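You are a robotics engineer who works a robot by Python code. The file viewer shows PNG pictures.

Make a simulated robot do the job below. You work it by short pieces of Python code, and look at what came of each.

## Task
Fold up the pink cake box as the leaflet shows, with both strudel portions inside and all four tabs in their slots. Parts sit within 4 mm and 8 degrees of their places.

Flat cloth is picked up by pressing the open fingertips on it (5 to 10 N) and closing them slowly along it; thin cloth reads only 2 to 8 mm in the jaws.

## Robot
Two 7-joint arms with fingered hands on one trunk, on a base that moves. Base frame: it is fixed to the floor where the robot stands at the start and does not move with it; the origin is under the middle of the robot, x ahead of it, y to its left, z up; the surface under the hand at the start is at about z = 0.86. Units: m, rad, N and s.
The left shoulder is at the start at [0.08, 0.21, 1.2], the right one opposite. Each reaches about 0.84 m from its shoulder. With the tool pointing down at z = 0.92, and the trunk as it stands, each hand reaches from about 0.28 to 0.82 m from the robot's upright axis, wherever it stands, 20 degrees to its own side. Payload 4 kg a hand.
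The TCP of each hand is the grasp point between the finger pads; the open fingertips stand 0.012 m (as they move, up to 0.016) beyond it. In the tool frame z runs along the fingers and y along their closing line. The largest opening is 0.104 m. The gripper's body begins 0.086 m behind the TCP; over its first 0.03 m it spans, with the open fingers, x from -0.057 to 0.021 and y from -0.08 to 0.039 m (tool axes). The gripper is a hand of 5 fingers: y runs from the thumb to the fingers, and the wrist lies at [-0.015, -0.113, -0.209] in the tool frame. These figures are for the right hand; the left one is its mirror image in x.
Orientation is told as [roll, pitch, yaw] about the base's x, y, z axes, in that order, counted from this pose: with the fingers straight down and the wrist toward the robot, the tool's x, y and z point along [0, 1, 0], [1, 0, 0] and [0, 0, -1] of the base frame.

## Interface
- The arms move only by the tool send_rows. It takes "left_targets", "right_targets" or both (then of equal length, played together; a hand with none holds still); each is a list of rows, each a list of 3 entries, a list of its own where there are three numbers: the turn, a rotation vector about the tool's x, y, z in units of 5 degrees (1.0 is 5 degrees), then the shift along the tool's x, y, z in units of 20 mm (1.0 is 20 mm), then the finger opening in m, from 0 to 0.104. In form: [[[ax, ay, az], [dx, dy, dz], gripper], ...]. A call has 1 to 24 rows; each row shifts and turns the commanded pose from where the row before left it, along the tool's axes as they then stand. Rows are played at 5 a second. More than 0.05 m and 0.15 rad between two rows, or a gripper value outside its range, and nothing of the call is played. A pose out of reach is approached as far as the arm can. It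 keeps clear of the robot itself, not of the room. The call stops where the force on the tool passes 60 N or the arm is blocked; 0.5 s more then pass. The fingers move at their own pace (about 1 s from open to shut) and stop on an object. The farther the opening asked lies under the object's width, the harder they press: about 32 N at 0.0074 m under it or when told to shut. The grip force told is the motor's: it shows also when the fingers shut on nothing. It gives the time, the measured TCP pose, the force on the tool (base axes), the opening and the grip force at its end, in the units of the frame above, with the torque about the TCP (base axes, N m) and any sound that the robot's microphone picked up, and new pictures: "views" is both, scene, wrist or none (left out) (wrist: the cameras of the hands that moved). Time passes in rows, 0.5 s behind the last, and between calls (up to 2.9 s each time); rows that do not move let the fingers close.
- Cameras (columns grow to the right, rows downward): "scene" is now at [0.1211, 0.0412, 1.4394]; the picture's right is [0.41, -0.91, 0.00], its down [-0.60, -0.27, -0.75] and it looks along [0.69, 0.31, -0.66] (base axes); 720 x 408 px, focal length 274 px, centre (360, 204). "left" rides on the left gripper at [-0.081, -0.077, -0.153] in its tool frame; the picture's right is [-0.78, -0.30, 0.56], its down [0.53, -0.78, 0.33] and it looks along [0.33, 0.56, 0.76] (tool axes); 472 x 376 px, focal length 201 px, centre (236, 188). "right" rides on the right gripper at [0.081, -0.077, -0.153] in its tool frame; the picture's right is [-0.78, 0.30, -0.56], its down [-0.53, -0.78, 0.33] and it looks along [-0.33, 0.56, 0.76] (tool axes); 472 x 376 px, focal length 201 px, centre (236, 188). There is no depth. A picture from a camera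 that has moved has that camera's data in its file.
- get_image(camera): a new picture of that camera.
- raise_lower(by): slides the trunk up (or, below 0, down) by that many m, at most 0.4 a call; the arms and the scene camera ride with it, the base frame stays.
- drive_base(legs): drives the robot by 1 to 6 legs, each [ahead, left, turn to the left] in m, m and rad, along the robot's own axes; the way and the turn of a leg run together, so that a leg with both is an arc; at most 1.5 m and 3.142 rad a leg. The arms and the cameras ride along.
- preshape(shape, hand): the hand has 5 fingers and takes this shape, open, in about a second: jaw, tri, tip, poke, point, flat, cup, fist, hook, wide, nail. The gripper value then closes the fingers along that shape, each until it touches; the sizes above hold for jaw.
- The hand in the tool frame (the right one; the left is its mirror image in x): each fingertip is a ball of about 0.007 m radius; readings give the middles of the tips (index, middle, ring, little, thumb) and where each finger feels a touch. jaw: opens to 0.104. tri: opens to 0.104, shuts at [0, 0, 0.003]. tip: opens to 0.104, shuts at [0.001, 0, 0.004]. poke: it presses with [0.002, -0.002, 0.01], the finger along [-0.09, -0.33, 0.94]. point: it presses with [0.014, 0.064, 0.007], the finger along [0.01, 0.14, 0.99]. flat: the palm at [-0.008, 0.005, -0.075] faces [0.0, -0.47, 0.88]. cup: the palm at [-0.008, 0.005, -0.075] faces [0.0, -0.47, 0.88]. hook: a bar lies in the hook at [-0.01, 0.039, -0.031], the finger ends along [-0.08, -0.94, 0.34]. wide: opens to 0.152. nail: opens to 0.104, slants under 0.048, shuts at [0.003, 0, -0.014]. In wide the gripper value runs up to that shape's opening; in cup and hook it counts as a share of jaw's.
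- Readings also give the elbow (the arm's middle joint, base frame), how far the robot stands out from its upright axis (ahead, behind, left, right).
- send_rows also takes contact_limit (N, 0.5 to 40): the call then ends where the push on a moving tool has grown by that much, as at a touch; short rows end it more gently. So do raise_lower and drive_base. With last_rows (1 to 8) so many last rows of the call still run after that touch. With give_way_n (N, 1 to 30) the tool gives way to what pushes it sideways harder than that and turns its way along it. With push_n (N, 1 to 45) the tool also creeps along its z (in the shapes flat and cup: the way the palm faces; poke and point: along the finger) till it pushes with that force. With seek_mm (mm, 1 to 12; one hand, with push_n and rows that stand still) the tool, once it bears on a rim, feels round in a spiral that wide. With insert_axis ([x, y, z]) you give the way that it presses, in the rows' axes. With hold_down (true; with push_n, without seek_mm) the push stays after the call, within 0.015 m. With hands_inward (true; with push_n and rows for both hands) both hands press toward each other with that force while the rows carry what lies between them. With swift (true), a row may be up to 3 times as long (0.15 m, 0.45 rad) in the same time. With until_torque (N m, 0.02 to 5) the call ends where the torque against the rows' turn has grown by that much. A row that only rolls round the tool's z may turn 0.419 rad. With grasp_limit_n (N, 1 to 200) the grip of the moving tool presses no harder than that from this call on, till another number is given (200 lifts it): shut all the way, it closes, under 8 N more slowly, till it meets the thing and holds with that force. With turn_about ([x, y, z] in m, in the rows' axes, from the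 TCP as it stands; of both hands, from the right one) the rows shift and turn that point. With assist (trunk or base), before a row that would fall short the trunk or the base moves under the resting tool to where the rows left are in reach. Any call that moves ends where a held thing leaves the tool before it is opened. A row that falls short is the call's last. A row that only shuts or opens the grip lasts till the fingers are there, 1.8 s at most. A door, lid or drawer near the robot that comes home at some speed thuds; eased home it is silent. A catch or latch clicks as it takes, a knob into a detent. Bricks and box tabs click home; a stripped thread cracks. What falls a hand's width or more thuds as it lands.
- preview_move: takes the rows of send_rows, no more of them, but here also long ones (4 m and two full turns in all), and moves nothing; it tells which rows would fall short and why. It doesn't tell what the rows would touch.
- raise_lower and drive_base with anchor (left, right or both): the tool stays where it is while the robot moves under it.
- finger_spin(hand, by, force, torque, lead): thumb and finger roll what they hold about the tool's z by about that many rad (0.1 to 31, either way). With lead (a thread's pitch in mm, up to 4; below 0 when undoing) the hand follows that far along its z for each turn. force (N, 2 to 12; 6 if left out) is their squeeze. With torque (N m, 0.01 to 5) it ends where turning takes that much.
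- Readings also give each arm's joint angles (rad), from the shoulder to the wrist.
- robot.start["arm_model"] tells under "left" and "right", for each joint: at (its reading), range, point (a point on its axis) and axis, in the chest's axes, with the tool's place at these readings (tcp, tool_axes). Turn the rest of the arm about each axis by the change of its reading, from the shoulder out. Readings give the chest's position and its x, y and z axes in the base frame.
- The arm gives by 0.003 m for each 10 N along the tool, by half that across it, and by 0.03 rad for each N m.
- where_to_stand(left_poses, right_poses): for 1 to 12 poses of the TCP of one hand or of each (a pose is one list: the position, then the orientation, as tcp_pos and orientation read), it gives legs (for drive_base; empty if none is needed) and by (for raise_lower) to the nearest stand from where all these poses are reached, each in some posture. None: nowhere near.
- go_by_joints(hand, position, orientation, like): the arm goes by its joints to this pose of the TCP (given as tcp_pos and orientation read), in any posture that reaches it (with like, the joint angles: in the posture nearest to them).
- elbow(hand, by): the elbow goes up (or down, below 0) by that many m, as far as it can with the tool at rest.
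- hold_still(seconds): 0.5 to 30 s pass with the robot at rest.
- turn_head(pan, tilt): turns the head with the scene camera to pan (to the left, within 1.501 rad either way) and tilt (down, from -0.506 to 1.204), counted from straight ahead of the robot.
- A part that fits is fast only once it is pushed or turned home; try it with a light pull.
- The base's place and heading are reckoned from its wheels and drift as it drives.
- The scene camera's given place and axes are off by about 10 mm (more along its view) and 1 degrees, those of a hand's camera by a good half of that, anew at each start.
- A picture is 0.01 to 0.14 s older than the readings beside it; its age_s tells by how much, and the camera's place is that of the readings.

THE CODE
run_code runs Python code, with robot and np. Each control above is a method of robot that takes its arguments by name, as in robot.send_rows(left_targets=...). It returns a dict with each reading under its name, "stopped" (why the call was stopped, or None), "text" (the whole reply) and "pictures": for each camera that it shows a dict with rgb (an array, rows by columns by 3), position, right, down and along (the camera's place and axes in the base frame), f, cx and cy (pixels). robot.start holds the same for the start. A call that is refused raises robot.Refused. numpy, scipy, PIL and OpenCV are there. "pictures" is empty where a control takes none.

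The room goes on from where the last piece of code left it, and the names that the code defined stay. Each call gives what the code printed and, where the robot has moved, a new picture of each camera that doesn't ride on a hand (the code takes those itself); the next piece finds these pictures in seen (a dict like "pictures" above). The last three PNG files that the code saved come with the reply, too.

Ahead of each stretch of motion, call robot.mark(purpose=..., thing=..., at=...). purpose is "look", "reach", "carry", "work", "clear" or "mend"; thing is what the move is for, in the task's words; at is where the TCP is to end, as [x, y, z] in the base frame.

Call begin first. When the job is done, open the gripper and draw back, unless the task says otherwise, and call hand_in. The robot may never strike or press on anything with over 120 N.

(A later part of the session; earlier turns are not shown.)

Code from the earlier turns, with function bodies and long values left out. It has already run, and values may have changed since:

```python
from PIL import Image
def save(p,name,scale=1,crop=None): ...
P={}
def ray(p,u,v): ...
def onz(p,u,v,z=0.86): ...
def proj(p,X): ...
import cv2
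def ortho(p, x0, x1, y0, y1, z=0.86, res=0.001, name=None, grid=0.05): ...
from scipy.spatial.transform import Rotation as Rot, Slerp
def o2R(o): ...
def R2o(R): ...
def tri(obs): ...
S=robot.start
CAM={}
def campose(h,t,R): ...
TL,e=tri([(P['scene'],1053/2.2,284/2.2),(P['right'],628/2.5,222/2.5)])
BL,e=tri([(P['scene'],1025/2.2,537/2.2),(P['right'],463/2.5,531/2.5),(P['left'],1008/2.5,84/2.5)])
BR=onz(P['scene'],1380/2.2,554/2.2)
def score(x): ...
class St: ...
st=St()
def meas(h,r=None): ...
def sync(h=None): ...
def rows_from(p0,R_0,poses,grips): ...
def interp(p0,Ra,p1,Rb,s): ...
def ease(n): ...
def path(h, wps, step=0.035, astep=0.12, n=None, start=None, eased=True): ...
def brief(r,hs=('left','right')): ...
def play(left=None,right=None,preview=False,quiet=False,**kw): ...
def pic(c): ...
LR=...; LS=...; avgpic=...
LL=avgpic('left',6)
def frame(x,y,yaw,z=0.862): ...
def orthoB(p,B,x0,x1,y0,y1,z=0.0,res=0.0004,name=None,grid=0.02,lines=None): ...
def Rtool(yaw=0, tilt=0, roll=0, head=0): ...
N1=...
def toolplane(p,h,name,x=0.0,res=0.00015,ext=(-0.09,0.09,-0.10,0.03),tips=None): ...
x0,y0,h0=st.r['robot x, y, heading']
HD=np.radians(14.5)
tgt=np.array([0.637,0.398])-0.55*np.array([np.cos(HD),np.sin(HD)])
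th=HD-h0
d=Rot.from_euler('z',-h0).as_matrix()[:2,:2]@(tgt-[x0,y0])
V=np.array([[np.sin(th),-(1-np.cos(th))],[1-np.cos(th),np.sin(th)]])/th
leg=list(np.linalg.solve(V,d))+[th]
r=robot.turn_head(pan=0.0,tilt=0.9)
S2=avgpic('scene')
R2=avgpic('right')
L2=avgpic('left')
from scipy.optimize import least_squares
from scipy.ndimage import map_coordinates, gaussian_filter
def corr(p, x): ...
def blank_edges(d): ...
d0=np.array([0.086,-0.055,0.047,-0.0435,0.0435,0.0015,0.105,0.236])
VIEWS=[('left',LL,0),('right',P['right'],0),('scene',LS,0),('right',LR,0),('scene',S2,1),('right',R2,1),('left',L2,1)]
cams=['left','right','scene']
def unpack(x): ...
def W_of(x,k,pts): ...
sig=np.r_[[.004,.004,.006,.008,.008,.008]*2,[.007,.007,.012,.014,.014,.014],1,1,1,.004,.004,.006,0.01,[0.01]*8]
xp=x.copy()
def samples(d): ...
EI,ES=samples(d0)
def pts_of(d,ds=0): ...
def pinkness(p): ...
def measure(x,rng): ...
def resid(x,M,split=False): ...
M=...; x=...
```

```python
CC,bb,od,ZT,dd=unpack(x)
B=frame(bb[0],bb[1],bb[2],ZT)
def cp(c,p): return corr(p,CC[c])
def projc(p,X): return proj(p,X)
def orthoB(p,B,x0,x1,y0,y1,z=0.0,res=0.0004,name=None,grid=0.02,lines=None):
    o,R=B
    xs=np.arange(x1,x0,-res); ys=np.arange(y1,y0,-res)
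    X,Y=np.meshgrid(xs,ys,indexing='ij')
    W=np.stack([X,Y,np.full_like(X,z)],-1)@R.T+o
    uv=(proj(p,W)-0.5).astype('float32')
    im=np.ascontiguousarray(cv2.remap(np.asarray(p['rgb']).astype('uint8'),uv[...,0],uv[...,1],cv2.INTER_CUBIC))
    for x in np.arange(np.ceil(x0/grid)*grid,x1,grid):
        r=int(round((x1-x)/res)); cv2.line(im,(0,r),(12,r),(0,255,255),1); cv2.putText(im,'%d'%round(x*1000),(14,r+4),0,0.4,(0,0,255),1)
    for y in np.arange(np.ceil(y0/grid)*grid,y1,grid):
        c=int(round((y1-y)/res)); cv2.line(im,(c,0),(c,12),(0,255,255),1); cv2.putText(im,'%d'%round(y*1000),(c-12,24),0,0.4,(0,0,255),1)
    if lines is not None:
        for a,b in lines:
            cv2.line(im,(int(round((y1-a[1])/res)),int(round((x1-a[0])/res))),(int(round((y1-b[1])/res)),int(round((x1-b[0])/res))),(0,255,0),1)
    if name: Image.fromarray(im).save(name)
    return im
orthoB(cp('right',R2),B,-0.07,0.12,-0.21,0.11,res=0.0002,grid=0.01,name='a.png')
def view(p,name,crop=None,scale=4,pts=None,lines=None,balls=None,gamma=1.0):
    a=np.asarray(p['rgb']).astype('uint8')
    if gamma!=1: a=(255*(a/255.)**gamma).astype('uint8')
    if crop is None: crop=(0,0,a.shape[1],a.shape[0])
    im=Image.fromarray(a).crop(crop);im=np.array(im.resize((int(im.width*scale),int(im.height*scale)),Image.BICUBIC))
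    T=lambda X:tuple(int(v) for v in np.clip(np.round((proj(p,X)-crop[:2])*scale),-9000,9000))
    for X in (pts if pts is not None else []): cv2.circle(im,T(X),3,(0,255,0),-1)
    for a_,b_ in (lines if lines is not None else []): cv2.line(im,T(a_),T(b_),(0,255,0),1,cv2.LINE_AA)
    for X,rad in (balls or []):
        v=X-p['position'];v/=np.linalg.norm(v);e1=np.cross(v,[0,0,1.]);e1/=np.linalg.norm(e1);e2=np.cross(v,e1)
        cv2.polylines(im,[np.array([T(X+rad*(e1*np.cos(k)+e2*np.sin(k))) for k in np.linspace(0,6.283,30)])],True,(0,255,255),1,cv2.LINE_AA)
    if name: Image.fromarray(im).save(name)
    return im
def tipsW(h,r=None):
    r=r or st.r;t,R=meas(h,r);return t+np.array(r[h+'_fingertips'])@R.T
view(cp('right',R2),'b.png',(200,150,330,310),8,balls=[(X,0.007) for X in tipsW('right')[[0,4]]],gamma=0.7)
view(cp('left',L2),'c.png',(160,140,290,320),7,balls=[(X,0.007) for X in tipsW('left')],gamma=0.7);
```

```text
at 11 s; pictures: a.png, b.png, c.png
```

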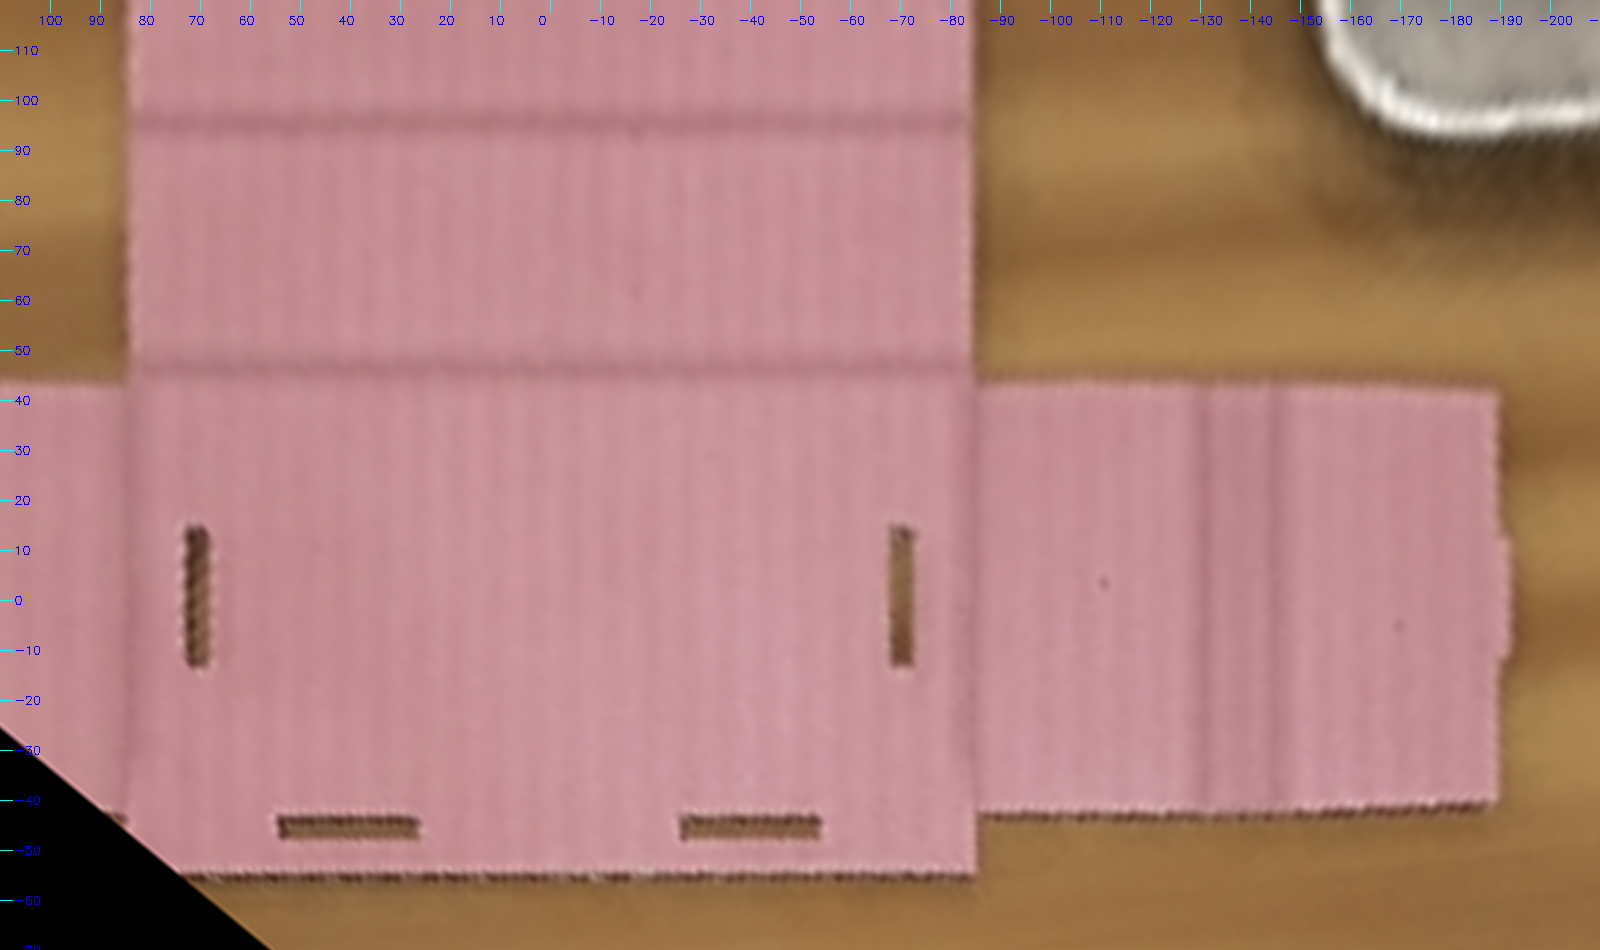

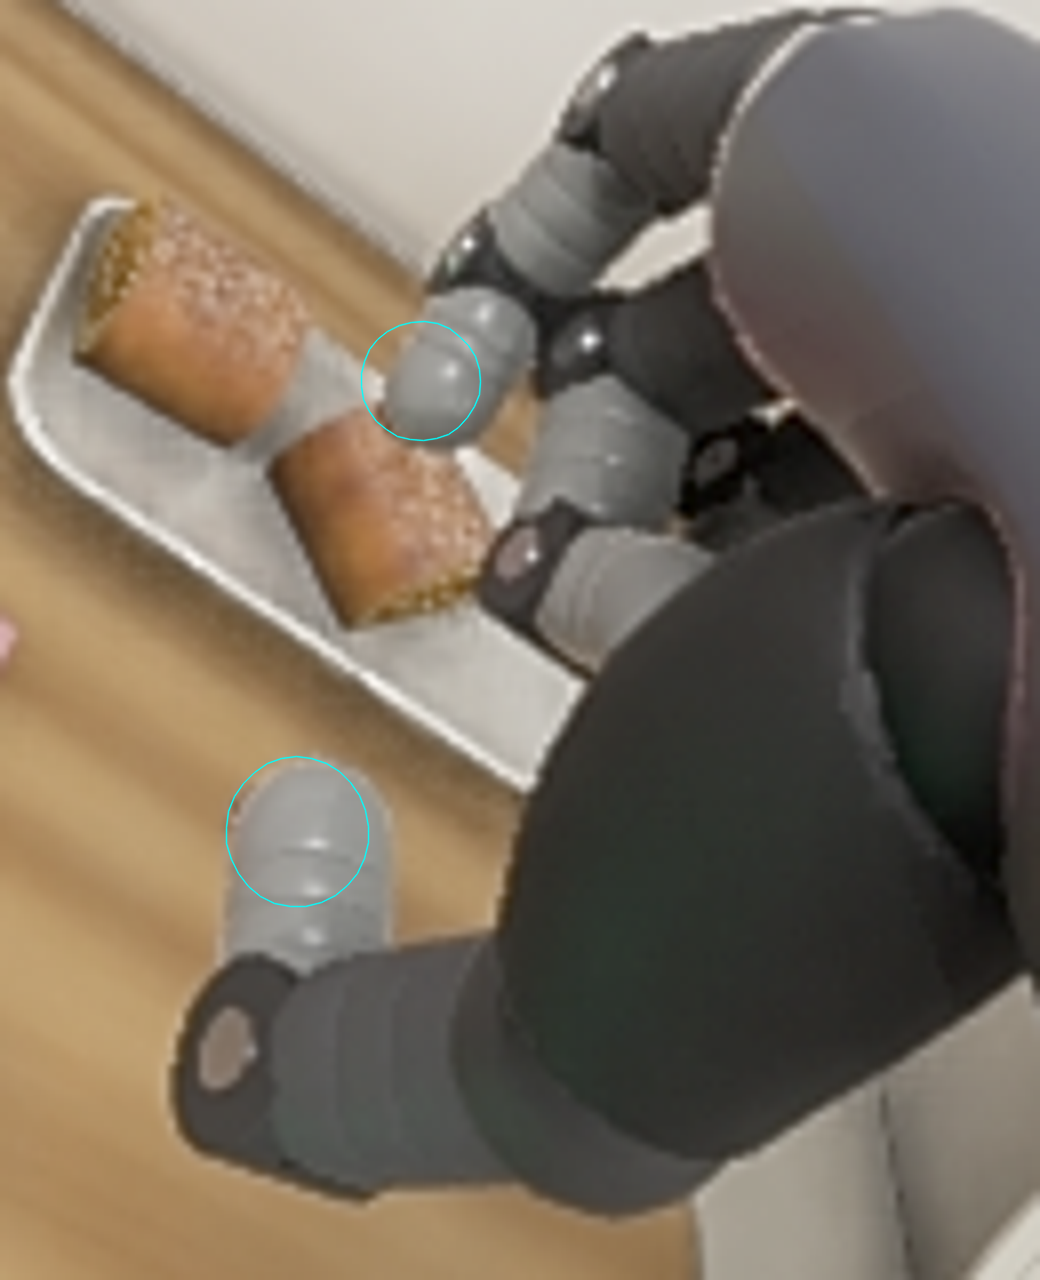

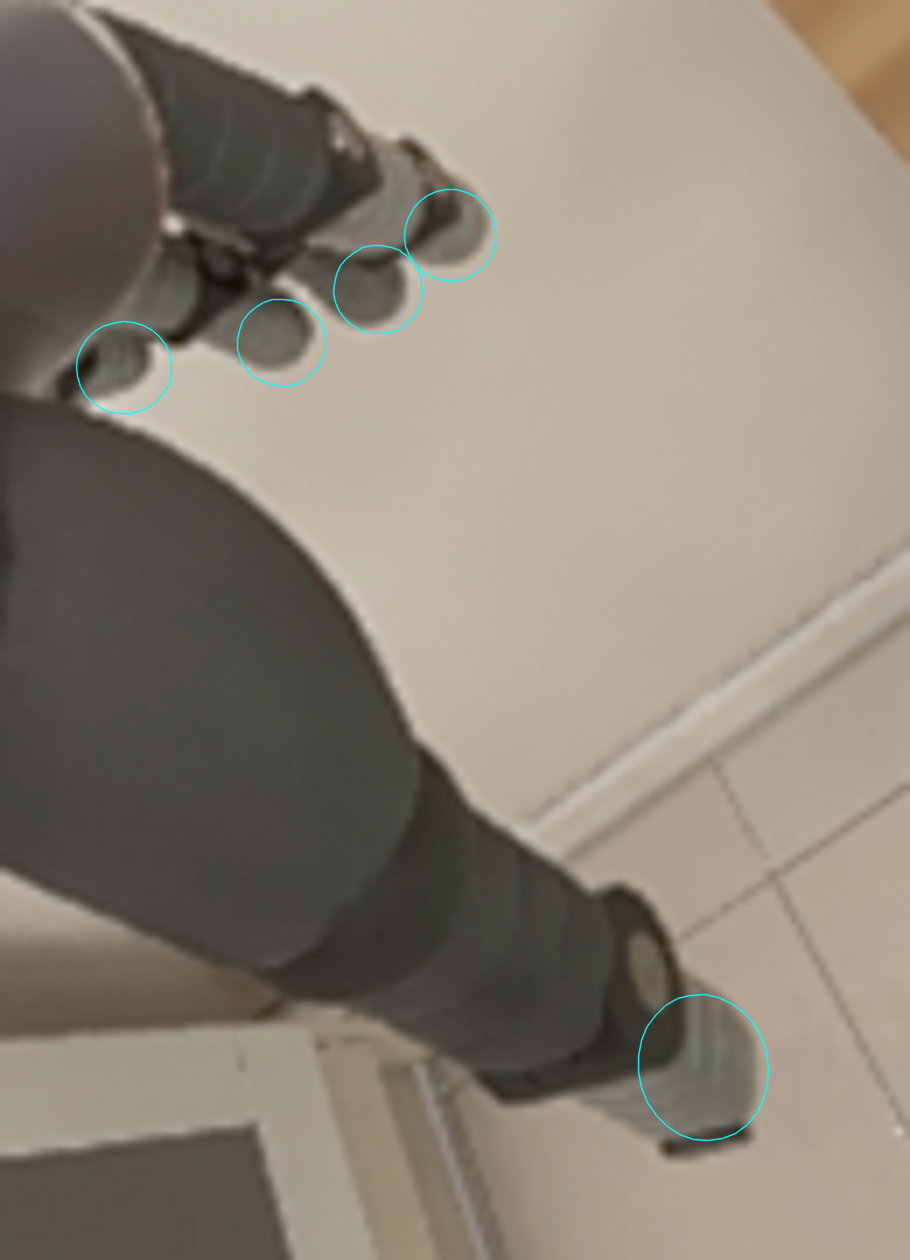

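```python
TIPOBS=[('right',R2,tipsW('right')[0],(200+440/8,150+392/8)),('right',R2,tipsW('right')[4],(200+312/8,150+836/8)),
        ('left',L2,tipsW('left')[0],(160+447/7,140+228/7)),('left',L2,tipsW('left')[1],(160+368/7,140+284/7)),('left',L2,tipsW('left')[2],(160+272/7,140+332/7)),('left',L2,tipsW('left')[4],(160+697/7,140+1066/7))]
def resid2(x,M):
    C=unpack(x)[0]
    return np.r_[resid(x,M),np.concatenate([(proj(corr(p,C[c]),X)-uv)/0.5 for c,p,X,uv in TIPOBS])]
x=least_squares(resid2,x,args=(M,),loss='soft_l1',x_scale=sig.clip(0,0.02)).x
print([(len(o),round(float(np.std(o)),2)) for o in resid(x,M,True)],resid2(x,M)[-12:]*0.5)
CC,bb,od,ZT,dd=unpack(x);print(CC,bb,od,ZT,dd)
B=frame(bb[0],bb[1],bb[2],ZT)
def W(p): return B[0]+np.array(p,float)@B[1].T
def Bx(p): return (np.array(p,float)-B[0])@B[1]
def RB(yaw=0,tilt=0,roll=0): return B[1]@Rtool(yaw,tilt,roll)
def chain(a,b,ra,rb,k=4): return [np.r_[np.array(a)+(np.array(b)-np.array(a))*s,ra+(rb-ra)*s] for s in np.linspace(0,1,k)]
def handmodel(h,shape='nail40'):
    Sx=[]
    if shape=='nail40': th=[(0,-27,-15),(0,-48,-27),(0,-50,-58)];ix=[(2,27,-14),(3,41,-25),(5,47,-46)]
    elif shape=='open': th=[(0,-59,1),(0,-58,-22),(0,-50,-54)];ix=[(1,58,2),(3,56,-16),(5,48,-40)]
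    elif shape=='shut': th=[(0,-8,2),(0,-23,-16),(0,-38,-48)];ix=[(1,7,3),(3,20,-10),(5,31,-32)]
    Sx+=chain(th[0],th[1],7.5,9)+chain(th[1],th[2],9,11)+chain(th[2],(0,-40,-95),11,19)
    Sx+=chain(ix[0],ix[1],6.5,7)+chain(ix[1],ix[2],7,8)+chain(ix[2],(9,22,-80),8,11)
    for xx,dz in ((-11,0),(-28,-5),(-44,-12)):
        Sx+=chain((xx,-4,-48+dz),(xx,10,-36+dz),7,7,2)+chain((xx,10,-36+dz),(xx,30,-42+dz),7,8,3)+chain((xx,30,-42+dz),(xx,22,-80+dz),8,11,3)
    for xx in (8,-15,-42): Sx+=chain((xx,18,-85),(xx*0.6-6,-48,-122),14,20,5)
    Sx+=chain((-15,-60,-139),(-15,-113,-209),34,50,4)+[np.array([81,-80,-160,26.])]+chain((10,-90,-180),(70,-84,-166),12,12,4)
    Sx=np.array(Sx)/1000
    if h=='left': Sx[:,0]*=-1
    return Sx
def handW(h,p,R,shape='nail40'):
    m=handmodel(h,shape);return np.c_[p+m[:,:3]@R.T,m[:,3]]
def gap(a,b): return (np.linalg.norm(a[:,None,:3]-b[None,:,:3],axis=2)-a[:,None,3]-b[None,:,3]).min()
LEAF=np.array([np.r_[BL+(BR-BL)*i+(TL-BL)*j+[0,-0.005,0],0.005] for i in np.linspace(0,1,25) for j in np.linspace(0,1,18)])
def at(tipB,R,tip): return W(tipB)-R@np.array(tip)
RL=RB(0,0,-15);pL=at([-0.035,0.04,0.007],RL,[0,-0.0594,0.0021])
RR=RB(55,10,0);TH=np.array([0.0008,-0.0273,-0.0149])
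hl=handW('left',pL,RL,'open');print('left low',Bx(hl[:,:3])[:,2].__sub__(hl[:,3]).round(3)[24:].min())
for a in (0,30,60,90):
    pR=at([-0.01,-0.0845-0.108*np.cos(np.radians(a)),0.008+0.1*np.sin(np.radians(a))],RR,TH);hr=handW('right',pR,RR)
    print(a,gap(hr,hl).round(3),gap(hr,LEAF).round(3))
pR0=at([-0.015,-0.205,0.03],RR,TH)
pl=path('left',[(pL+[0,0,0.025],RL)],step=0.04);pr=path('right',[(pR0,RR)],n=len(pl[0]))
print(len(pl[0]),[gap(handW('right',*q),LEAF).round(3) for q in pr[0]])
play(left=pl,right=pr,preview=True);
```

```text
[(98, 0.15), (59, 0.13), (127, 0.18), (39, 0.14), (133, 0.21), (120, 0.09), (91, 0.12)] [-0.6089 -0.9334  0.3142  0.1485 -0.3715 -0.1433  0.5616 -0.2962  0.3575
  0.4913 -0.0886  0.0936]
{'left': array([0.001 , 0.0045, 0.0059, 0.0004, 0.0041, 0.0036]), 'right': array([-0.0031, -0.0022,  0.0011, -0.0022,  0.0026, -0.001 ]), 'scene': array([ 0.0008,  0.0114,  0.0037,  0.0064,  0.01  , -0.0081])} [0.6299 0.3877 0.2484] [0.0011 0.0052 0.0033] 0.859551882308523 [ 0.0844 -0.0546  0.047  -0.0423  0.0435  0.0019  0.1048  0.2343]
left low 0.034
0 0.162 0.075
30 0.129 0.093
60 0.087 0.129
90 0.042 0.176
12 [np.float64(0.185), np.float64(0.182), np.float64(0.178), np.float64(0.173), np.float64(0.169), np.float64(0.162), np.float64(0.152), np.float64(0.137), np.float64(0.119), np.float64(0.099), np.float64(0.081), np.float64(0.073)]
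every row is in reach
left fingertips at the last pose, as now bent (base frame): [[0.7, 0.441, 0.893], [0.697, 0.457, 0.888], [0.694, 0.474, 0.888], [0.686, 0.492, 0.902], [0.585, 0.418, 0.893]]
right fingertips at the last pose, as now bent (base frame): [[0.685, 0.237, 0.898], [0.682, 0.199, 0.925], [0.696, 0.189, 0.932], [0.706, 0.183, 0.939], [0.667, 0.187, 0.889]]
at 11 s; pictures: scene
```

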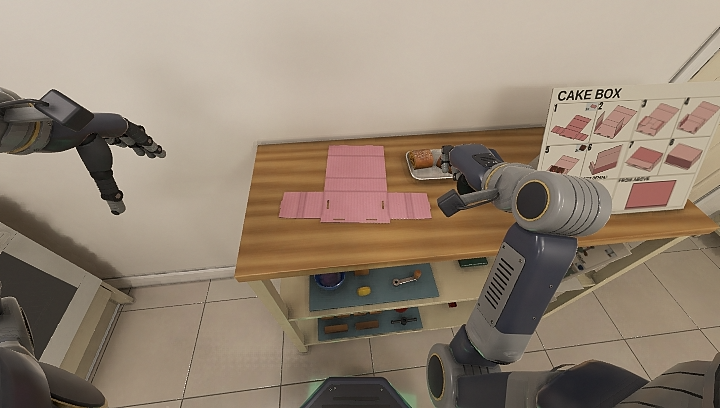

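```python
def Rt(ax,deg): return Rot.from_euler(ax,np.radians(deg)).as_matrix()
RR=RB(55,10,0)@Rt('y',-5)
robot.mark(purpose='reach',thing='pink cake box (hold the base, nail to the right flap)',at=pL.tolist())
r=robot.preshape(shape='nail',hand='left');print(r['left_fingertips'],r['left_width'])
pR0=at([-0.027,-0.204,0.022],RR,TH)
pl=path('left',[(pL+[-0.02,0.02,0.07],RL),(pL+[0,0,0.012],RL)],step=0.04);pr=path('right',[(pR0,RR)],n=len(pl[0]))
r=play(left=pl,right=pr)
def tipsB(h,r=None): return Bx(tipsW(h,r))
print(tipsB('left')[[0,4]],tipsB('right')[[0,4]],r['right_elbow'],r['right_joint angles'],r['left_joint angles'])
def snap(c,k=3): return cp(c,avgpic(c,k))
def outline():
    return [(W([*a,0]),W([*b,0])) for a,b in blank_edges(dd)]
R3=snap('right');L3=snap('left')
view(R3,'a.png',None,2.8,lines=outline(),balls=[(X,0.007) for X in tipsW('right')[[0,4]]]);view(L3,'b.png',None,2.8,lines=outline());
```

```text
[[0.0001, 0.0564, 0.0027], [0.0091, -0.0024, -0.0423], [0.0252, -0.0055, -0.051], [0.0355, -0.0077, -0.055], [-0.0002, -0.0594, 0.0021]] 0.1014
t 15.1 stopped: None
  left p [0.6423, 0.4286, 0.8807] o [-0.258, 0.0, 0.249] F [0.2, 0.2, 0.1] T [-0.03, 0.01, 0.0] w 0.1014 gf 0.2
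  right p [0.6669, 0.2115, 0.8719] o [-0.086, -0.172, 1.211] F [-0.3, -0.2, -1.4] T [0.0, 0.0, 0.02] w 0.0388 gf 0.0
   left joints allow a turn about the tool's z of : [2.269, -2.269]
   right joints allow a turn about the tool's z of : [4.363, -2.443]
[[ 0.0784  0.0361  0.0185]
 [-0.0383  0.0355  0.0196]] [[ 0.0042 -0.1578  0.0301]
 [-0.026  -0.2028  0.0222]] [0.3444, 0.1178, 0.9279] [-0.11, 0.494, 0.461, 1.527, 0.546, -1.627, -1.196] [0.494, 0.866, -1.236, 1.532, 0.494, -1.19, 0.942]
at 15 s; pictures: scene, a.png, b.png
```

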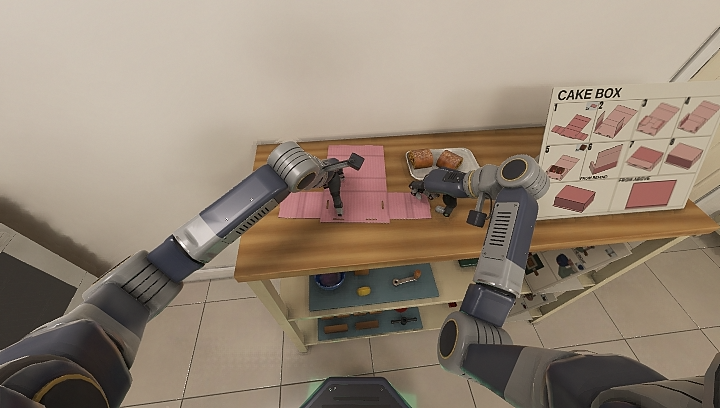

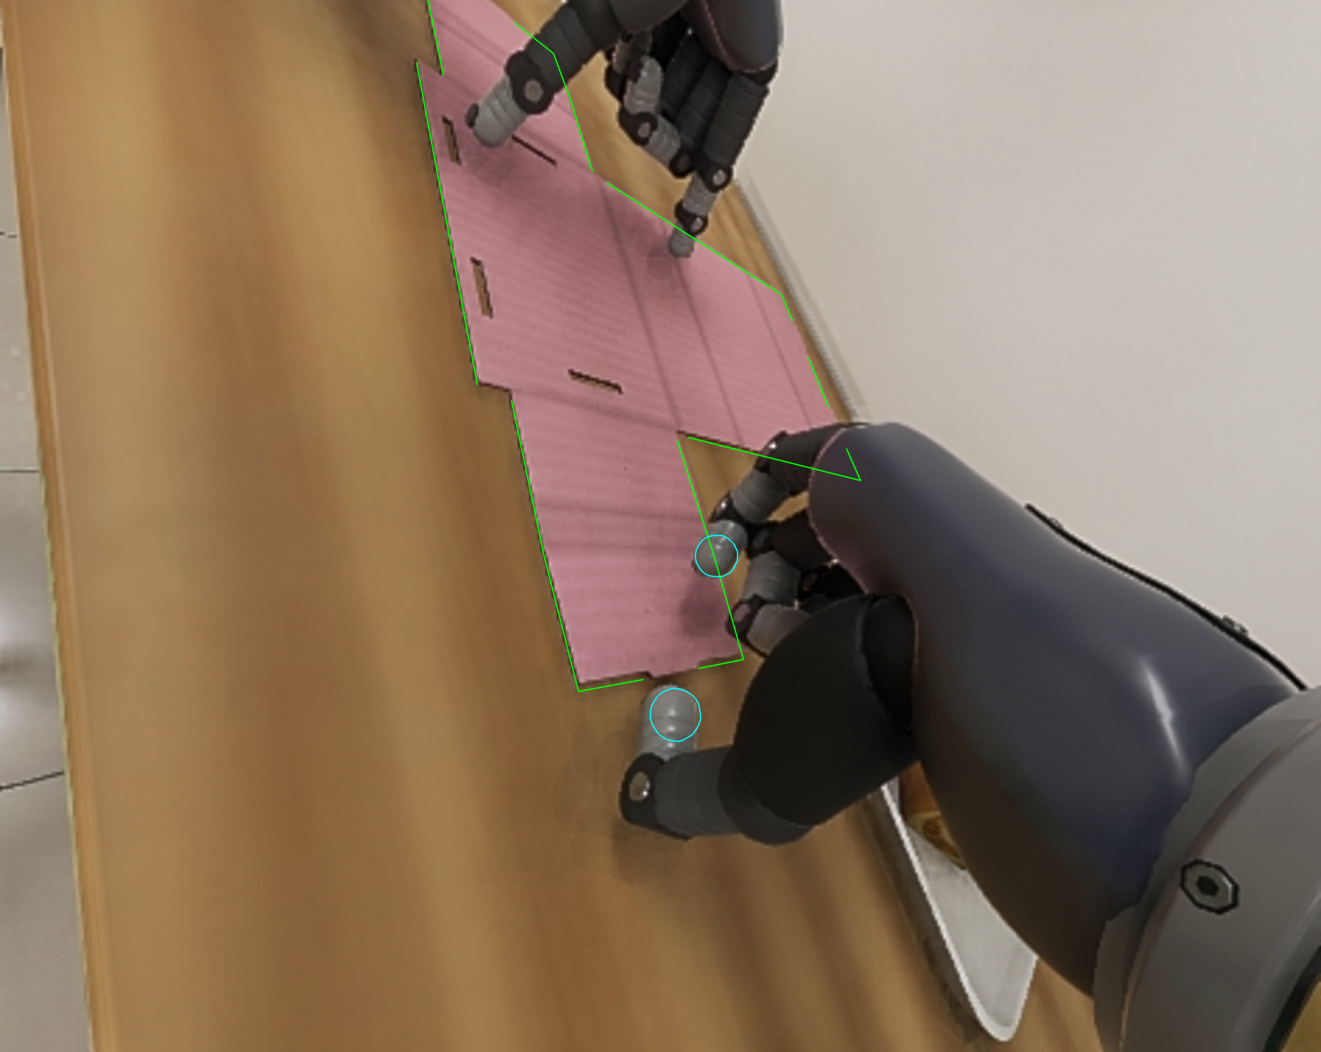

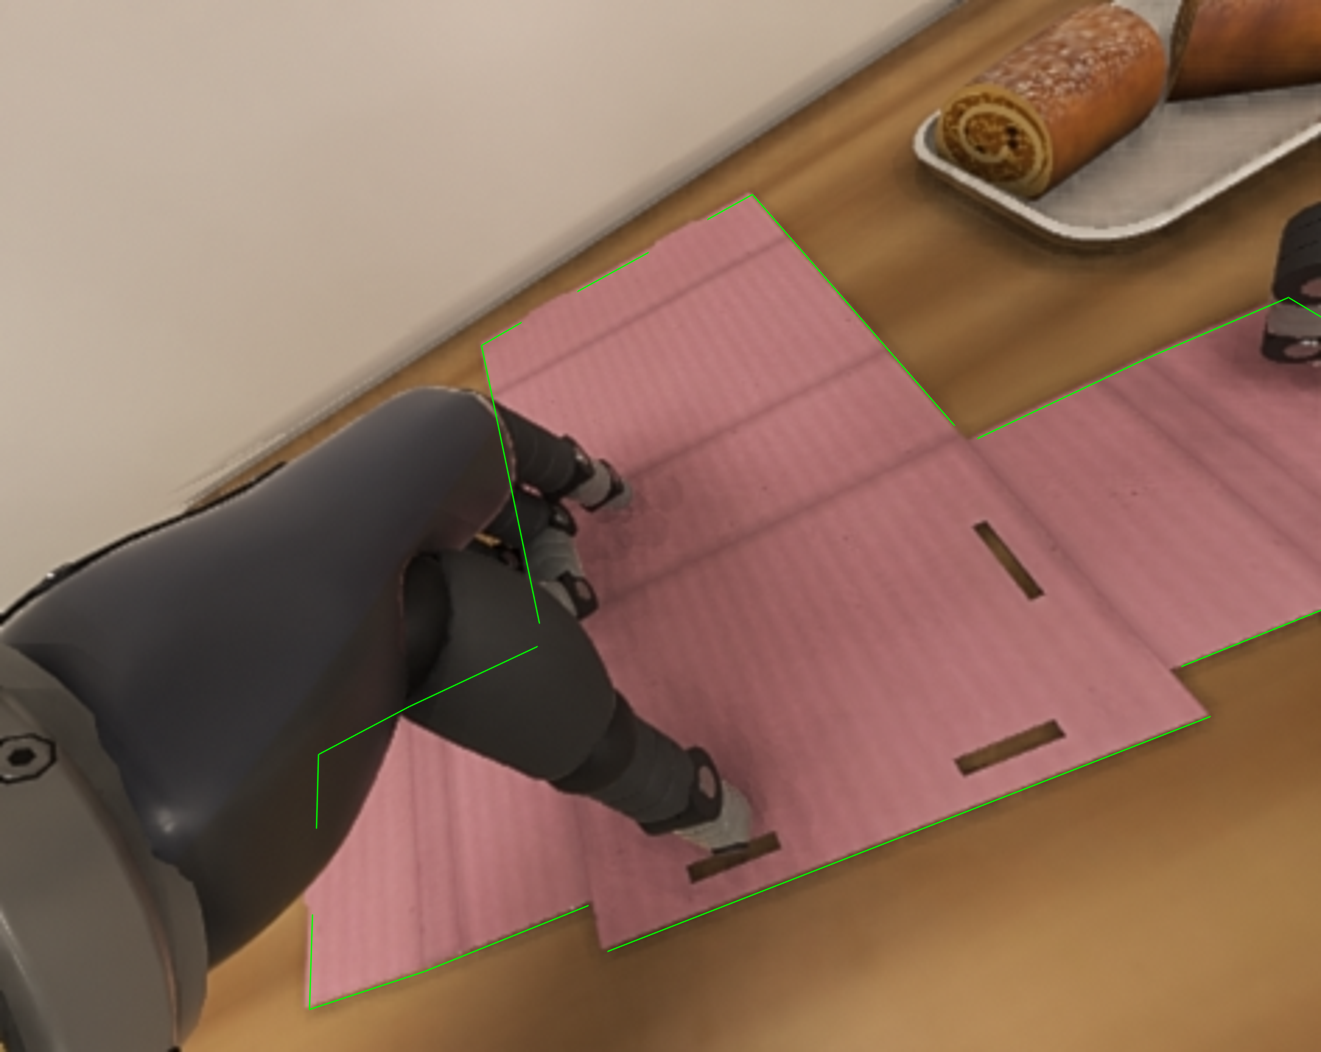

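```python
R3r=avgpic('right',3);L3r=avgpic('left',3)
VIEWS+=[('right',R3r,1),('left',L3r,1)]
for rng in (5,3,2):
    M=measure(x,rng);x=least_squares(resid2,x,args=(M,),loss='soft_l1',x_scale=sig.clip(0,0.02)).x
print([(len(o),round(float(np.std(o)),2)) for o in resid(x,M,True)],resid2(x,M)[-12:]*0.5)
CC,bb,od,ZT,dd=unpack(x);print(CC,bb,od,ZT,dd)
B=frame(bb[0],bb[1],bb[2],ZT)
print(tipsB('left')[[0,4]],tipsB('right')[[0,4]])
robot.mark(purpose='work',thing='pink cake box (hold the base down)',at=pL.tolist())
p,R=st.cmd['left']
r=play(left=path('left',[(p-[0,0,0.008],R)],n=5,eased=False),push_n=10,hold_down=True)
sync('left');print(r['text']);print(tipsB('left')[[0,4]])
```

```text
[(98, 0.2), (59, 0.16), (127, 0.21), (39, 0.22), (133, 0.21), (120, 0.16), (91, 0.12), (96, 0.21), (91, 0.18)] [-0.2563 -0.9553  0.8476  0.1533 -0.3596 -0.4689  0.6023 -0.6153  0.4264
  0.1618 -0.4155 -0.6315]
{'left': array([0.0016, 0.0054, 0.0056, 0.0029, 0.0016, 0.0029]), 'right': array([-0.0034, -0.0019,  0.0012, -0.0005,  0.0025,  0.0012]), 'scene': array([-0.0018,  0.0132,  0.005 ,  0.0097,  0.0126, -0.0082])} [0.6296 0.3884 0.2474] [0.0017 0.0044 0.0055] 0.8607618510512561 [ 0.0842 -0.0545  0.047  -0.0425  0.0433  0.002   0.1043  0.2347]
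[[ 0.0786  0.0353  0.0173]
 [-0.0381  0.0347  0.0184]] [[ 0.0045 -0.1585  0.0289]
 [-0.0257 -0.2036  0.021 ]]
t 16.6 stopped: None
  left p [0.643, 0.4281, 0.8694] o [-0.261, -0.005, 0.246] F [-2.7, 1.4, 12.9] T [-0.09, 0.25, -0.05] w 0.1018 gf 0.0
   left_still pressing with : 10
   left_touch : [[0.0008, 0.0581, 0.0074], None, None, None, [0.0012, -0.06, 0.0074]]
   left joints allow a turn about the tool's z of : [2.269, -2.269]
clock: 16.6
left_tcp_pos: [0.643, 0.4281, 0.8694]
left_orientation: [-0.261, -0.005, 0.246]
left_wrist_force: [-2.7, 1.4, 12.9]
left_still pressing with: 10
left_torque: [-0.09, 0.25, -0.05]
left_width: 0.1018
left_gripper_force: 0.0
left_shape: nail
left_fingertips: [[-0.0001, 0.0585, 0.0015], [0.0094, -0.0042, -0.0466], [0.0248, -0.0069, -0.0546], [0.0367, -0.0087, -0.0611], [-0.0008, -0.0596, 0.0008]]
left_touch: [[0.0008, 0.0581, 0.0074], -, -, -, [0.0012, -0.06, 0.0074]]
left_joint angles: [0.49, 0.843, -1.241, 1.508, 0.475, -1.155, 0.935]
left_elbow: [0.2763, 0.6327, 0.9935]
right_tcp_pos: [0.667, 0.2116, 0.8715]
right_orientation: [-0.088, -0.172, 1.211]
right_wrist_force: [-0.6, -0.5, 0.6]
right_torque: [-0.01, 0.01, -0.02]
right_width: 0.0388
right_gripper_force: 0.1
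right_shape: nail
right_fingertips: [[0.0019, 0.0275, -0.0135], [-0.0095, -0.0038, -0.0473], [-0.0253, -0.0068, -0.0557], [-0.0372, -0.0086, -0.062], [0.0008, -0.0273, -0.0149]]
right_joint angles: [-0.11, 0.496, 0.461, 1.524, 0.545, -1.625, -1.196]
right_elbow: [0.3449, 0.1186, 0.9262]
left joints allow a turn about the tool's z of: [2.269, -2.269]
trunk travel left (down, up): [-0.574, 0.266]
robot x, y, heading: [0.0978, 0.2509, 0.245]
stands out: [0.638, 0.27, 0.406, 0.352]
chest position: [0.1001, 0.2504, 1.1983]
chest axes: [[0.9698, 0.244, -0.001], [-0.244, 0.9698, -0.0002], [0.001, 0.0005, 1.0]]
head pan, tilt: [0.002, 0.902]
[[ 0.0812  0.0346  0.0075]
 [-0.0369  0.0343  0.0078]]
at 17 s; pictures: scene
```

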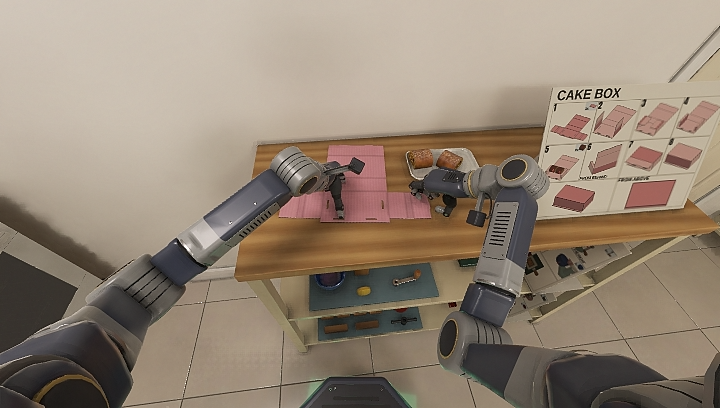

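```python
p,R=st.cmd['right']
robot.mark(purpose='reach',thing='right side flap of the cake box',at=(p-[0,0,0.014]).tolist())
pp=path('right',[(p+B[1]@[0,0.003,-0.010],R)],n=2,eased=False);pp=(pp[0]+[pp[0][-1]]*3,pp[1]+[pp[1][-1]]*3)
r=play(right=pp,push_n=3)
sync('right');print(r['right_fingertips']);print(tipsB('right')[[0,4]])
def touchB(h,r=None):
    r=r or st.r;t,R=meas(h,r);T=r.get(h+'_touch')
    return None if not T else [None if q is None else Bx(t+R@np.array(q)).round(4) for q in T]
print(touchB('right'))
R4=snap('right');view(R4,'a.png',(170,180,310,320),8,lines=outline(),balls=[(X,0.007) for X in tipsW('right')[[0,4]]]);
```

```text
t 17.9 stopped: None
  right p [0.6662, 0.2151, 0.8592] o [-0.088, -0.172, 1.211] F [-0.7, -0.1, 2.1] T [-0.03, 0.02, -0.01] w 0.0406 gf 0.1
   left_mean force : [-0.78, 0.52, 10.99]
   left_still pressing with : 10
   left_touch : [[0.0008, 0.0592, 0.0069], None, None, None, [0.0003, -0.059, 0.0066]]
   right_mean force : [-0.31, -0.13, 2.33]
   right_touch : [None, None, None, None, [0.0016, -0.03, -0.0083]]
   right joints allow a turn about the tool's z of : [4.189, -2.443]
[[0.0019, 0.0275, -0.0135], [-0.0095, -0.0038, -0.0473], [-0.0253, -0.0068, -0.0557], [-0.0372, -0.0086, -0.062], [0.0008, -0.0276, -0.015]]
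[[ 0.0047 -0.1549  0.0162]
 [-0.0257 -0.2002  0.0084]]
[None, None, None, None, array([-0.0265, -0.2011,  0.0013])]
at 18 s; pictures: scene, a.png
```

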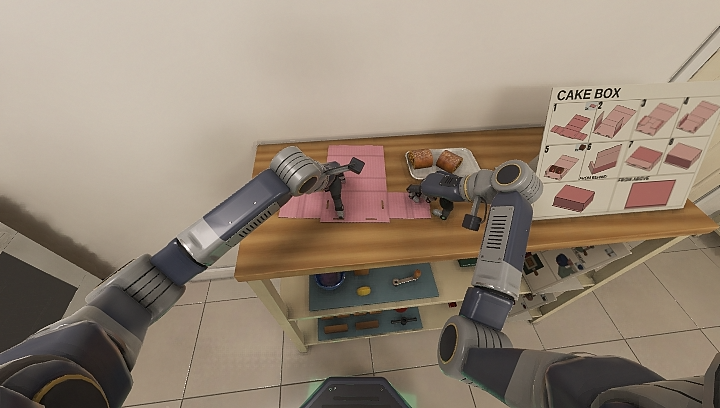

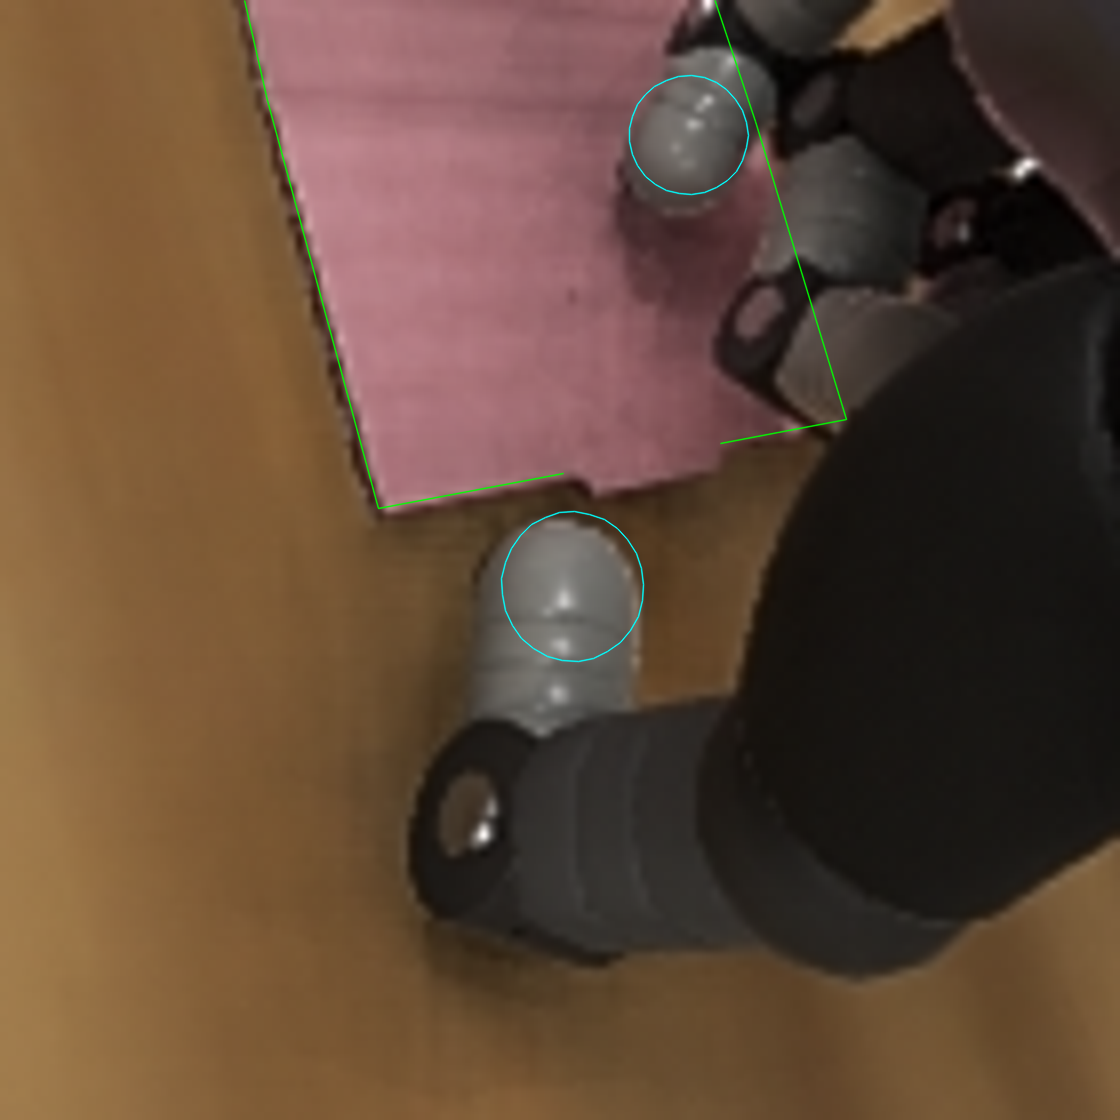

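```python
def hold(pp,k): return (list(pp[0])+[pp[0][-1]]*k,list(pp[1])+[pp[1][-1]]*k)
p,R=st.cmd['right']
robot.mark(purpose='work',thing='right side flap (nail under its end)',at=(p+B[1]@[0,0.008,0]).tolist())
r=play(right=hold(path('right',[(p+B[1]@[0,0.008,0],R)],n=4,eased=False),3),push_n=3)
sync('right');print(r['right_fingertips']);print(tipsB('right')[[0,4]]);print(touchB('right'), np.array(r['right_mean force'])@B[1])
R4=snap('right');view(R4,'a.png',(170,180,310,320),8,lines=outline(),balls=[(X,0.007) for X in tipsW('right')[[0,4]]]);
S4=snap('scene');view(S4,'b.png',(380,170,470,240),12,lines=outline());
```

```text
t 19.7 stopped: None
  right p [0.665, 0.2207, 0.8584] o [-0.088, -0.171, 1.21] F [1.6, -4.5, 3.8] T [-0.1, 0.06, 0.1] w 0.041 gf 0.0
   left_mean force : [-1.19, 0.52, 9.99]
   left_still pressing with : 10
   left_touch : [[0.0003, 0.0586, 0.0073], None, None, None, [0.0013, -0.0601, 0.0074]]
   right_mean force : [0.96, -3.64, 3.58]
   right_touch : [None, None, None, None, [0.0054, -0.0268, -0.0064]]
   right joints allow a turn about the tool's z of : [4.189, -2.443]
[[0.0019, 0.0275, -0.0135], [-0.0095, -0.0038, -0.0473], [-0.0253, -0.0068, -0.0557], [-0.0372, -0.0086, -0.062], [0.0009, -0.0289, -0.0149]]
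[[ 0.0049 -0.1491  0.0154]
 [-0.0263 -0.1955  0.0073]]
[None, None, None, None, array([-0.0273, -0.1904, -0.0011])] [ 0.0393 -3.7643  3.58  ]
at 20 s; pictures: scene, a.png, b.png
```

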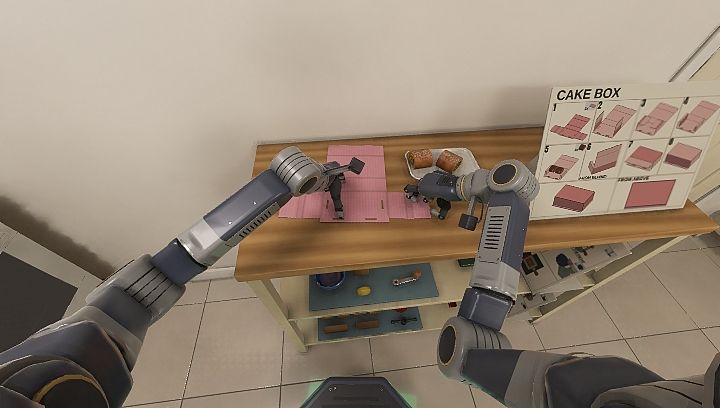

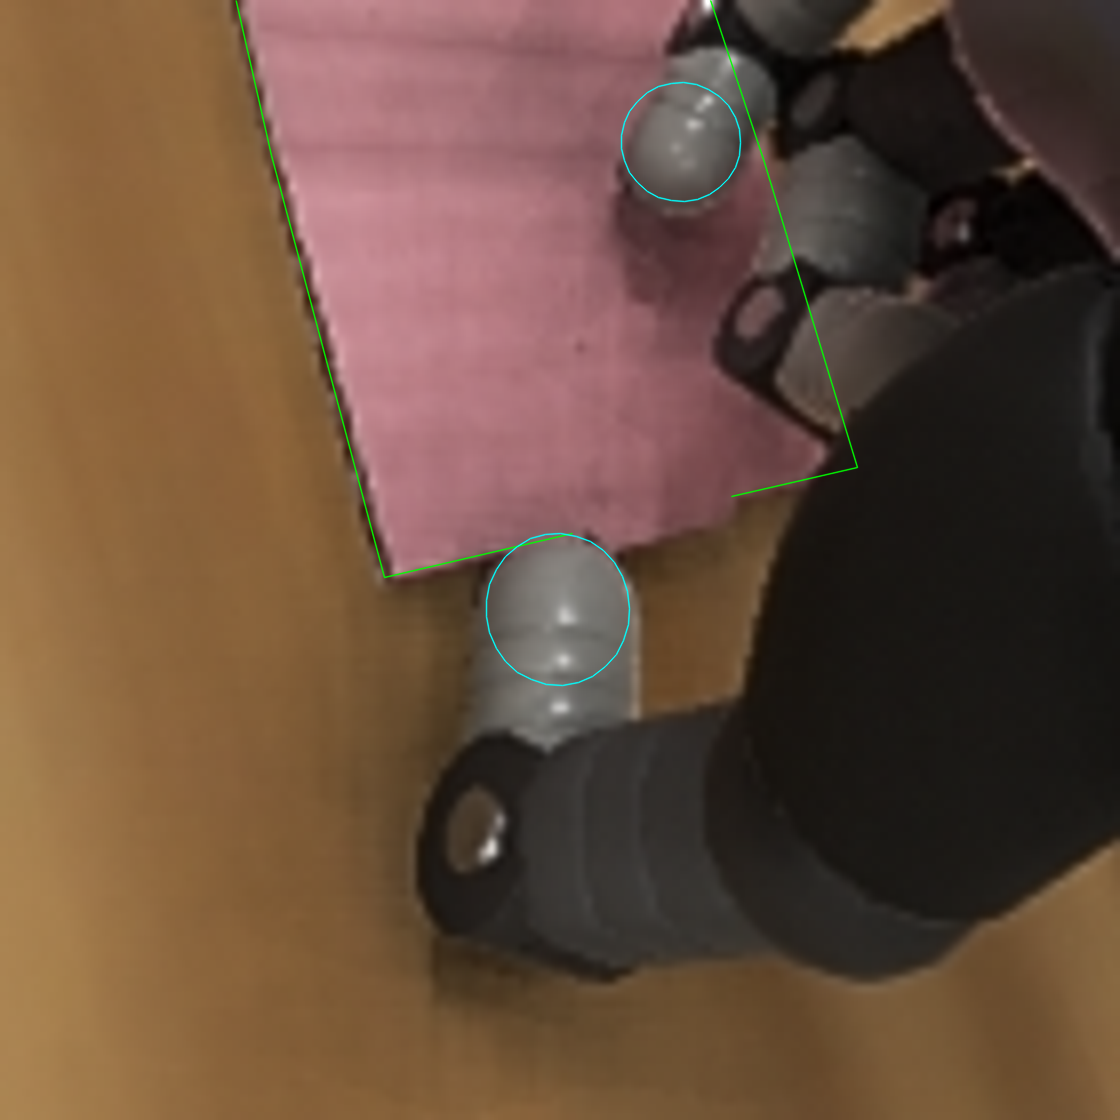

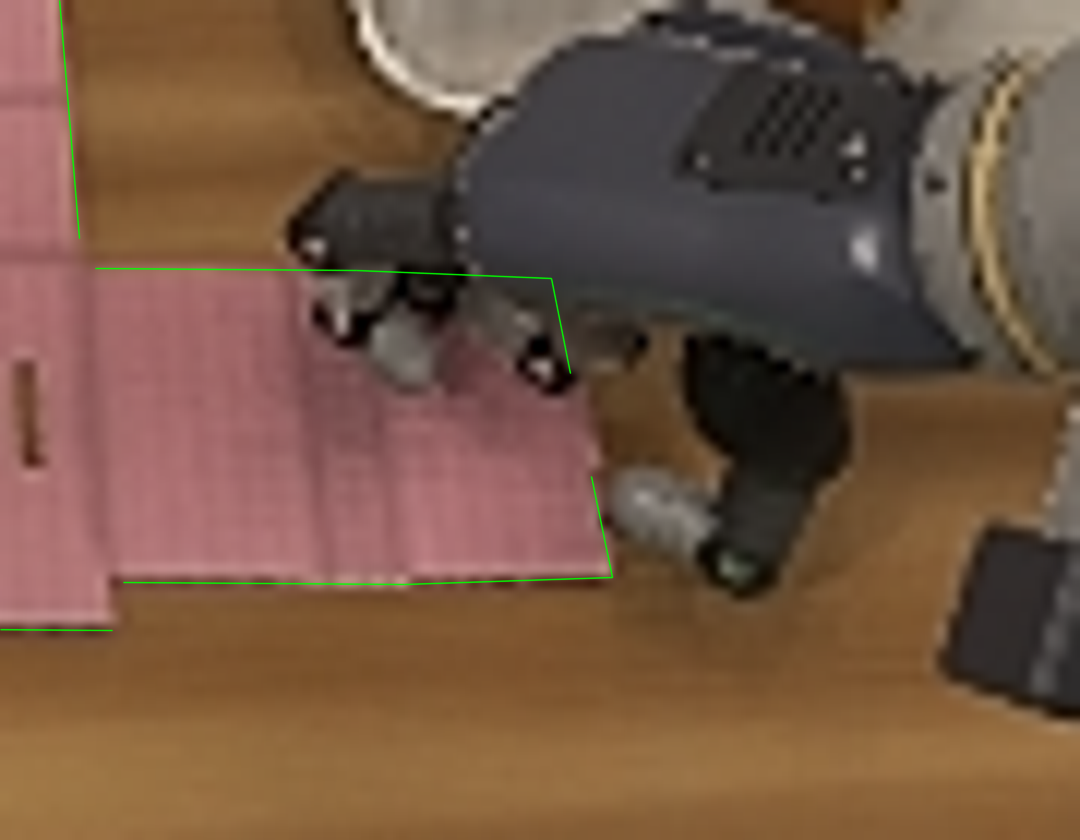

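```python
p,R=st.cmd['right']
r=play(right=hold(path('right',[(p+B[1]@[0,0.003,0],R)],n=2,eased=False),3),push_n=3)
sync('right');print(r['right_fingertips']);print(tipsB('right')[[0,4]]);print(touchB('right'), np.array(r['right_mean force'])@B[1],np.array(r['left_mean force'])@B[1])
R5=snap('right');
im1=view(R4,None,(170,180,290,300),6,lines=outline());im2=view(R5,None,(170,180,290,300),6,lines=outline());Image.fromarray(np.hstack([im1,im2])).save('a.png')
L5=snap('left');view(L5,'b.png',(300,60,472,300),4.5,lines=outline());
```

```text
t 21.2 stopped: None
  right p [0.6644, 0.2224, 0.8593] o [-0.088, -0.171, 1.211] F [2.1, -8.0, 1.7] T [-0.04, 0.0, 0.14] w 0.041 gf 0.1
   left_mean force : [-1.73, 2.92, 10.45]
   left_still pressing with : 10
   left_touch : [[0.0029, 0.0597, 0.0078], None, None, None, [0.0044, -0.0615, 0.0065]]
   right_mean force : [1.81, -7.61, 2.31]
   right_touch : [None, None, None, None, [0.0076, -0.0249, -0.008]]
   right joints allow a turn about the tool's z of : [4.189, -2.443]
[[0.0019, 0.0275, -0.0135], [-0.0095, -0.0038, -0.0473], [-0.0253, -0.0068, -0.0557], [-0.0372, -0.0086, -0.062], [0.004, -0.0276, -0.0142]]
[[ 0.0047 -0.1473  0.0163]
 [-0.0281 -0.1908  0.0074]]
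[None, None, None, None, array([-0.0284, -0.1859,  0.0015])] [-0.1089 -7.8215  2.31  ] [-0.9622  3.2548 10.45  ]
at 22 s; pictures: scene, a.png, b.png
```

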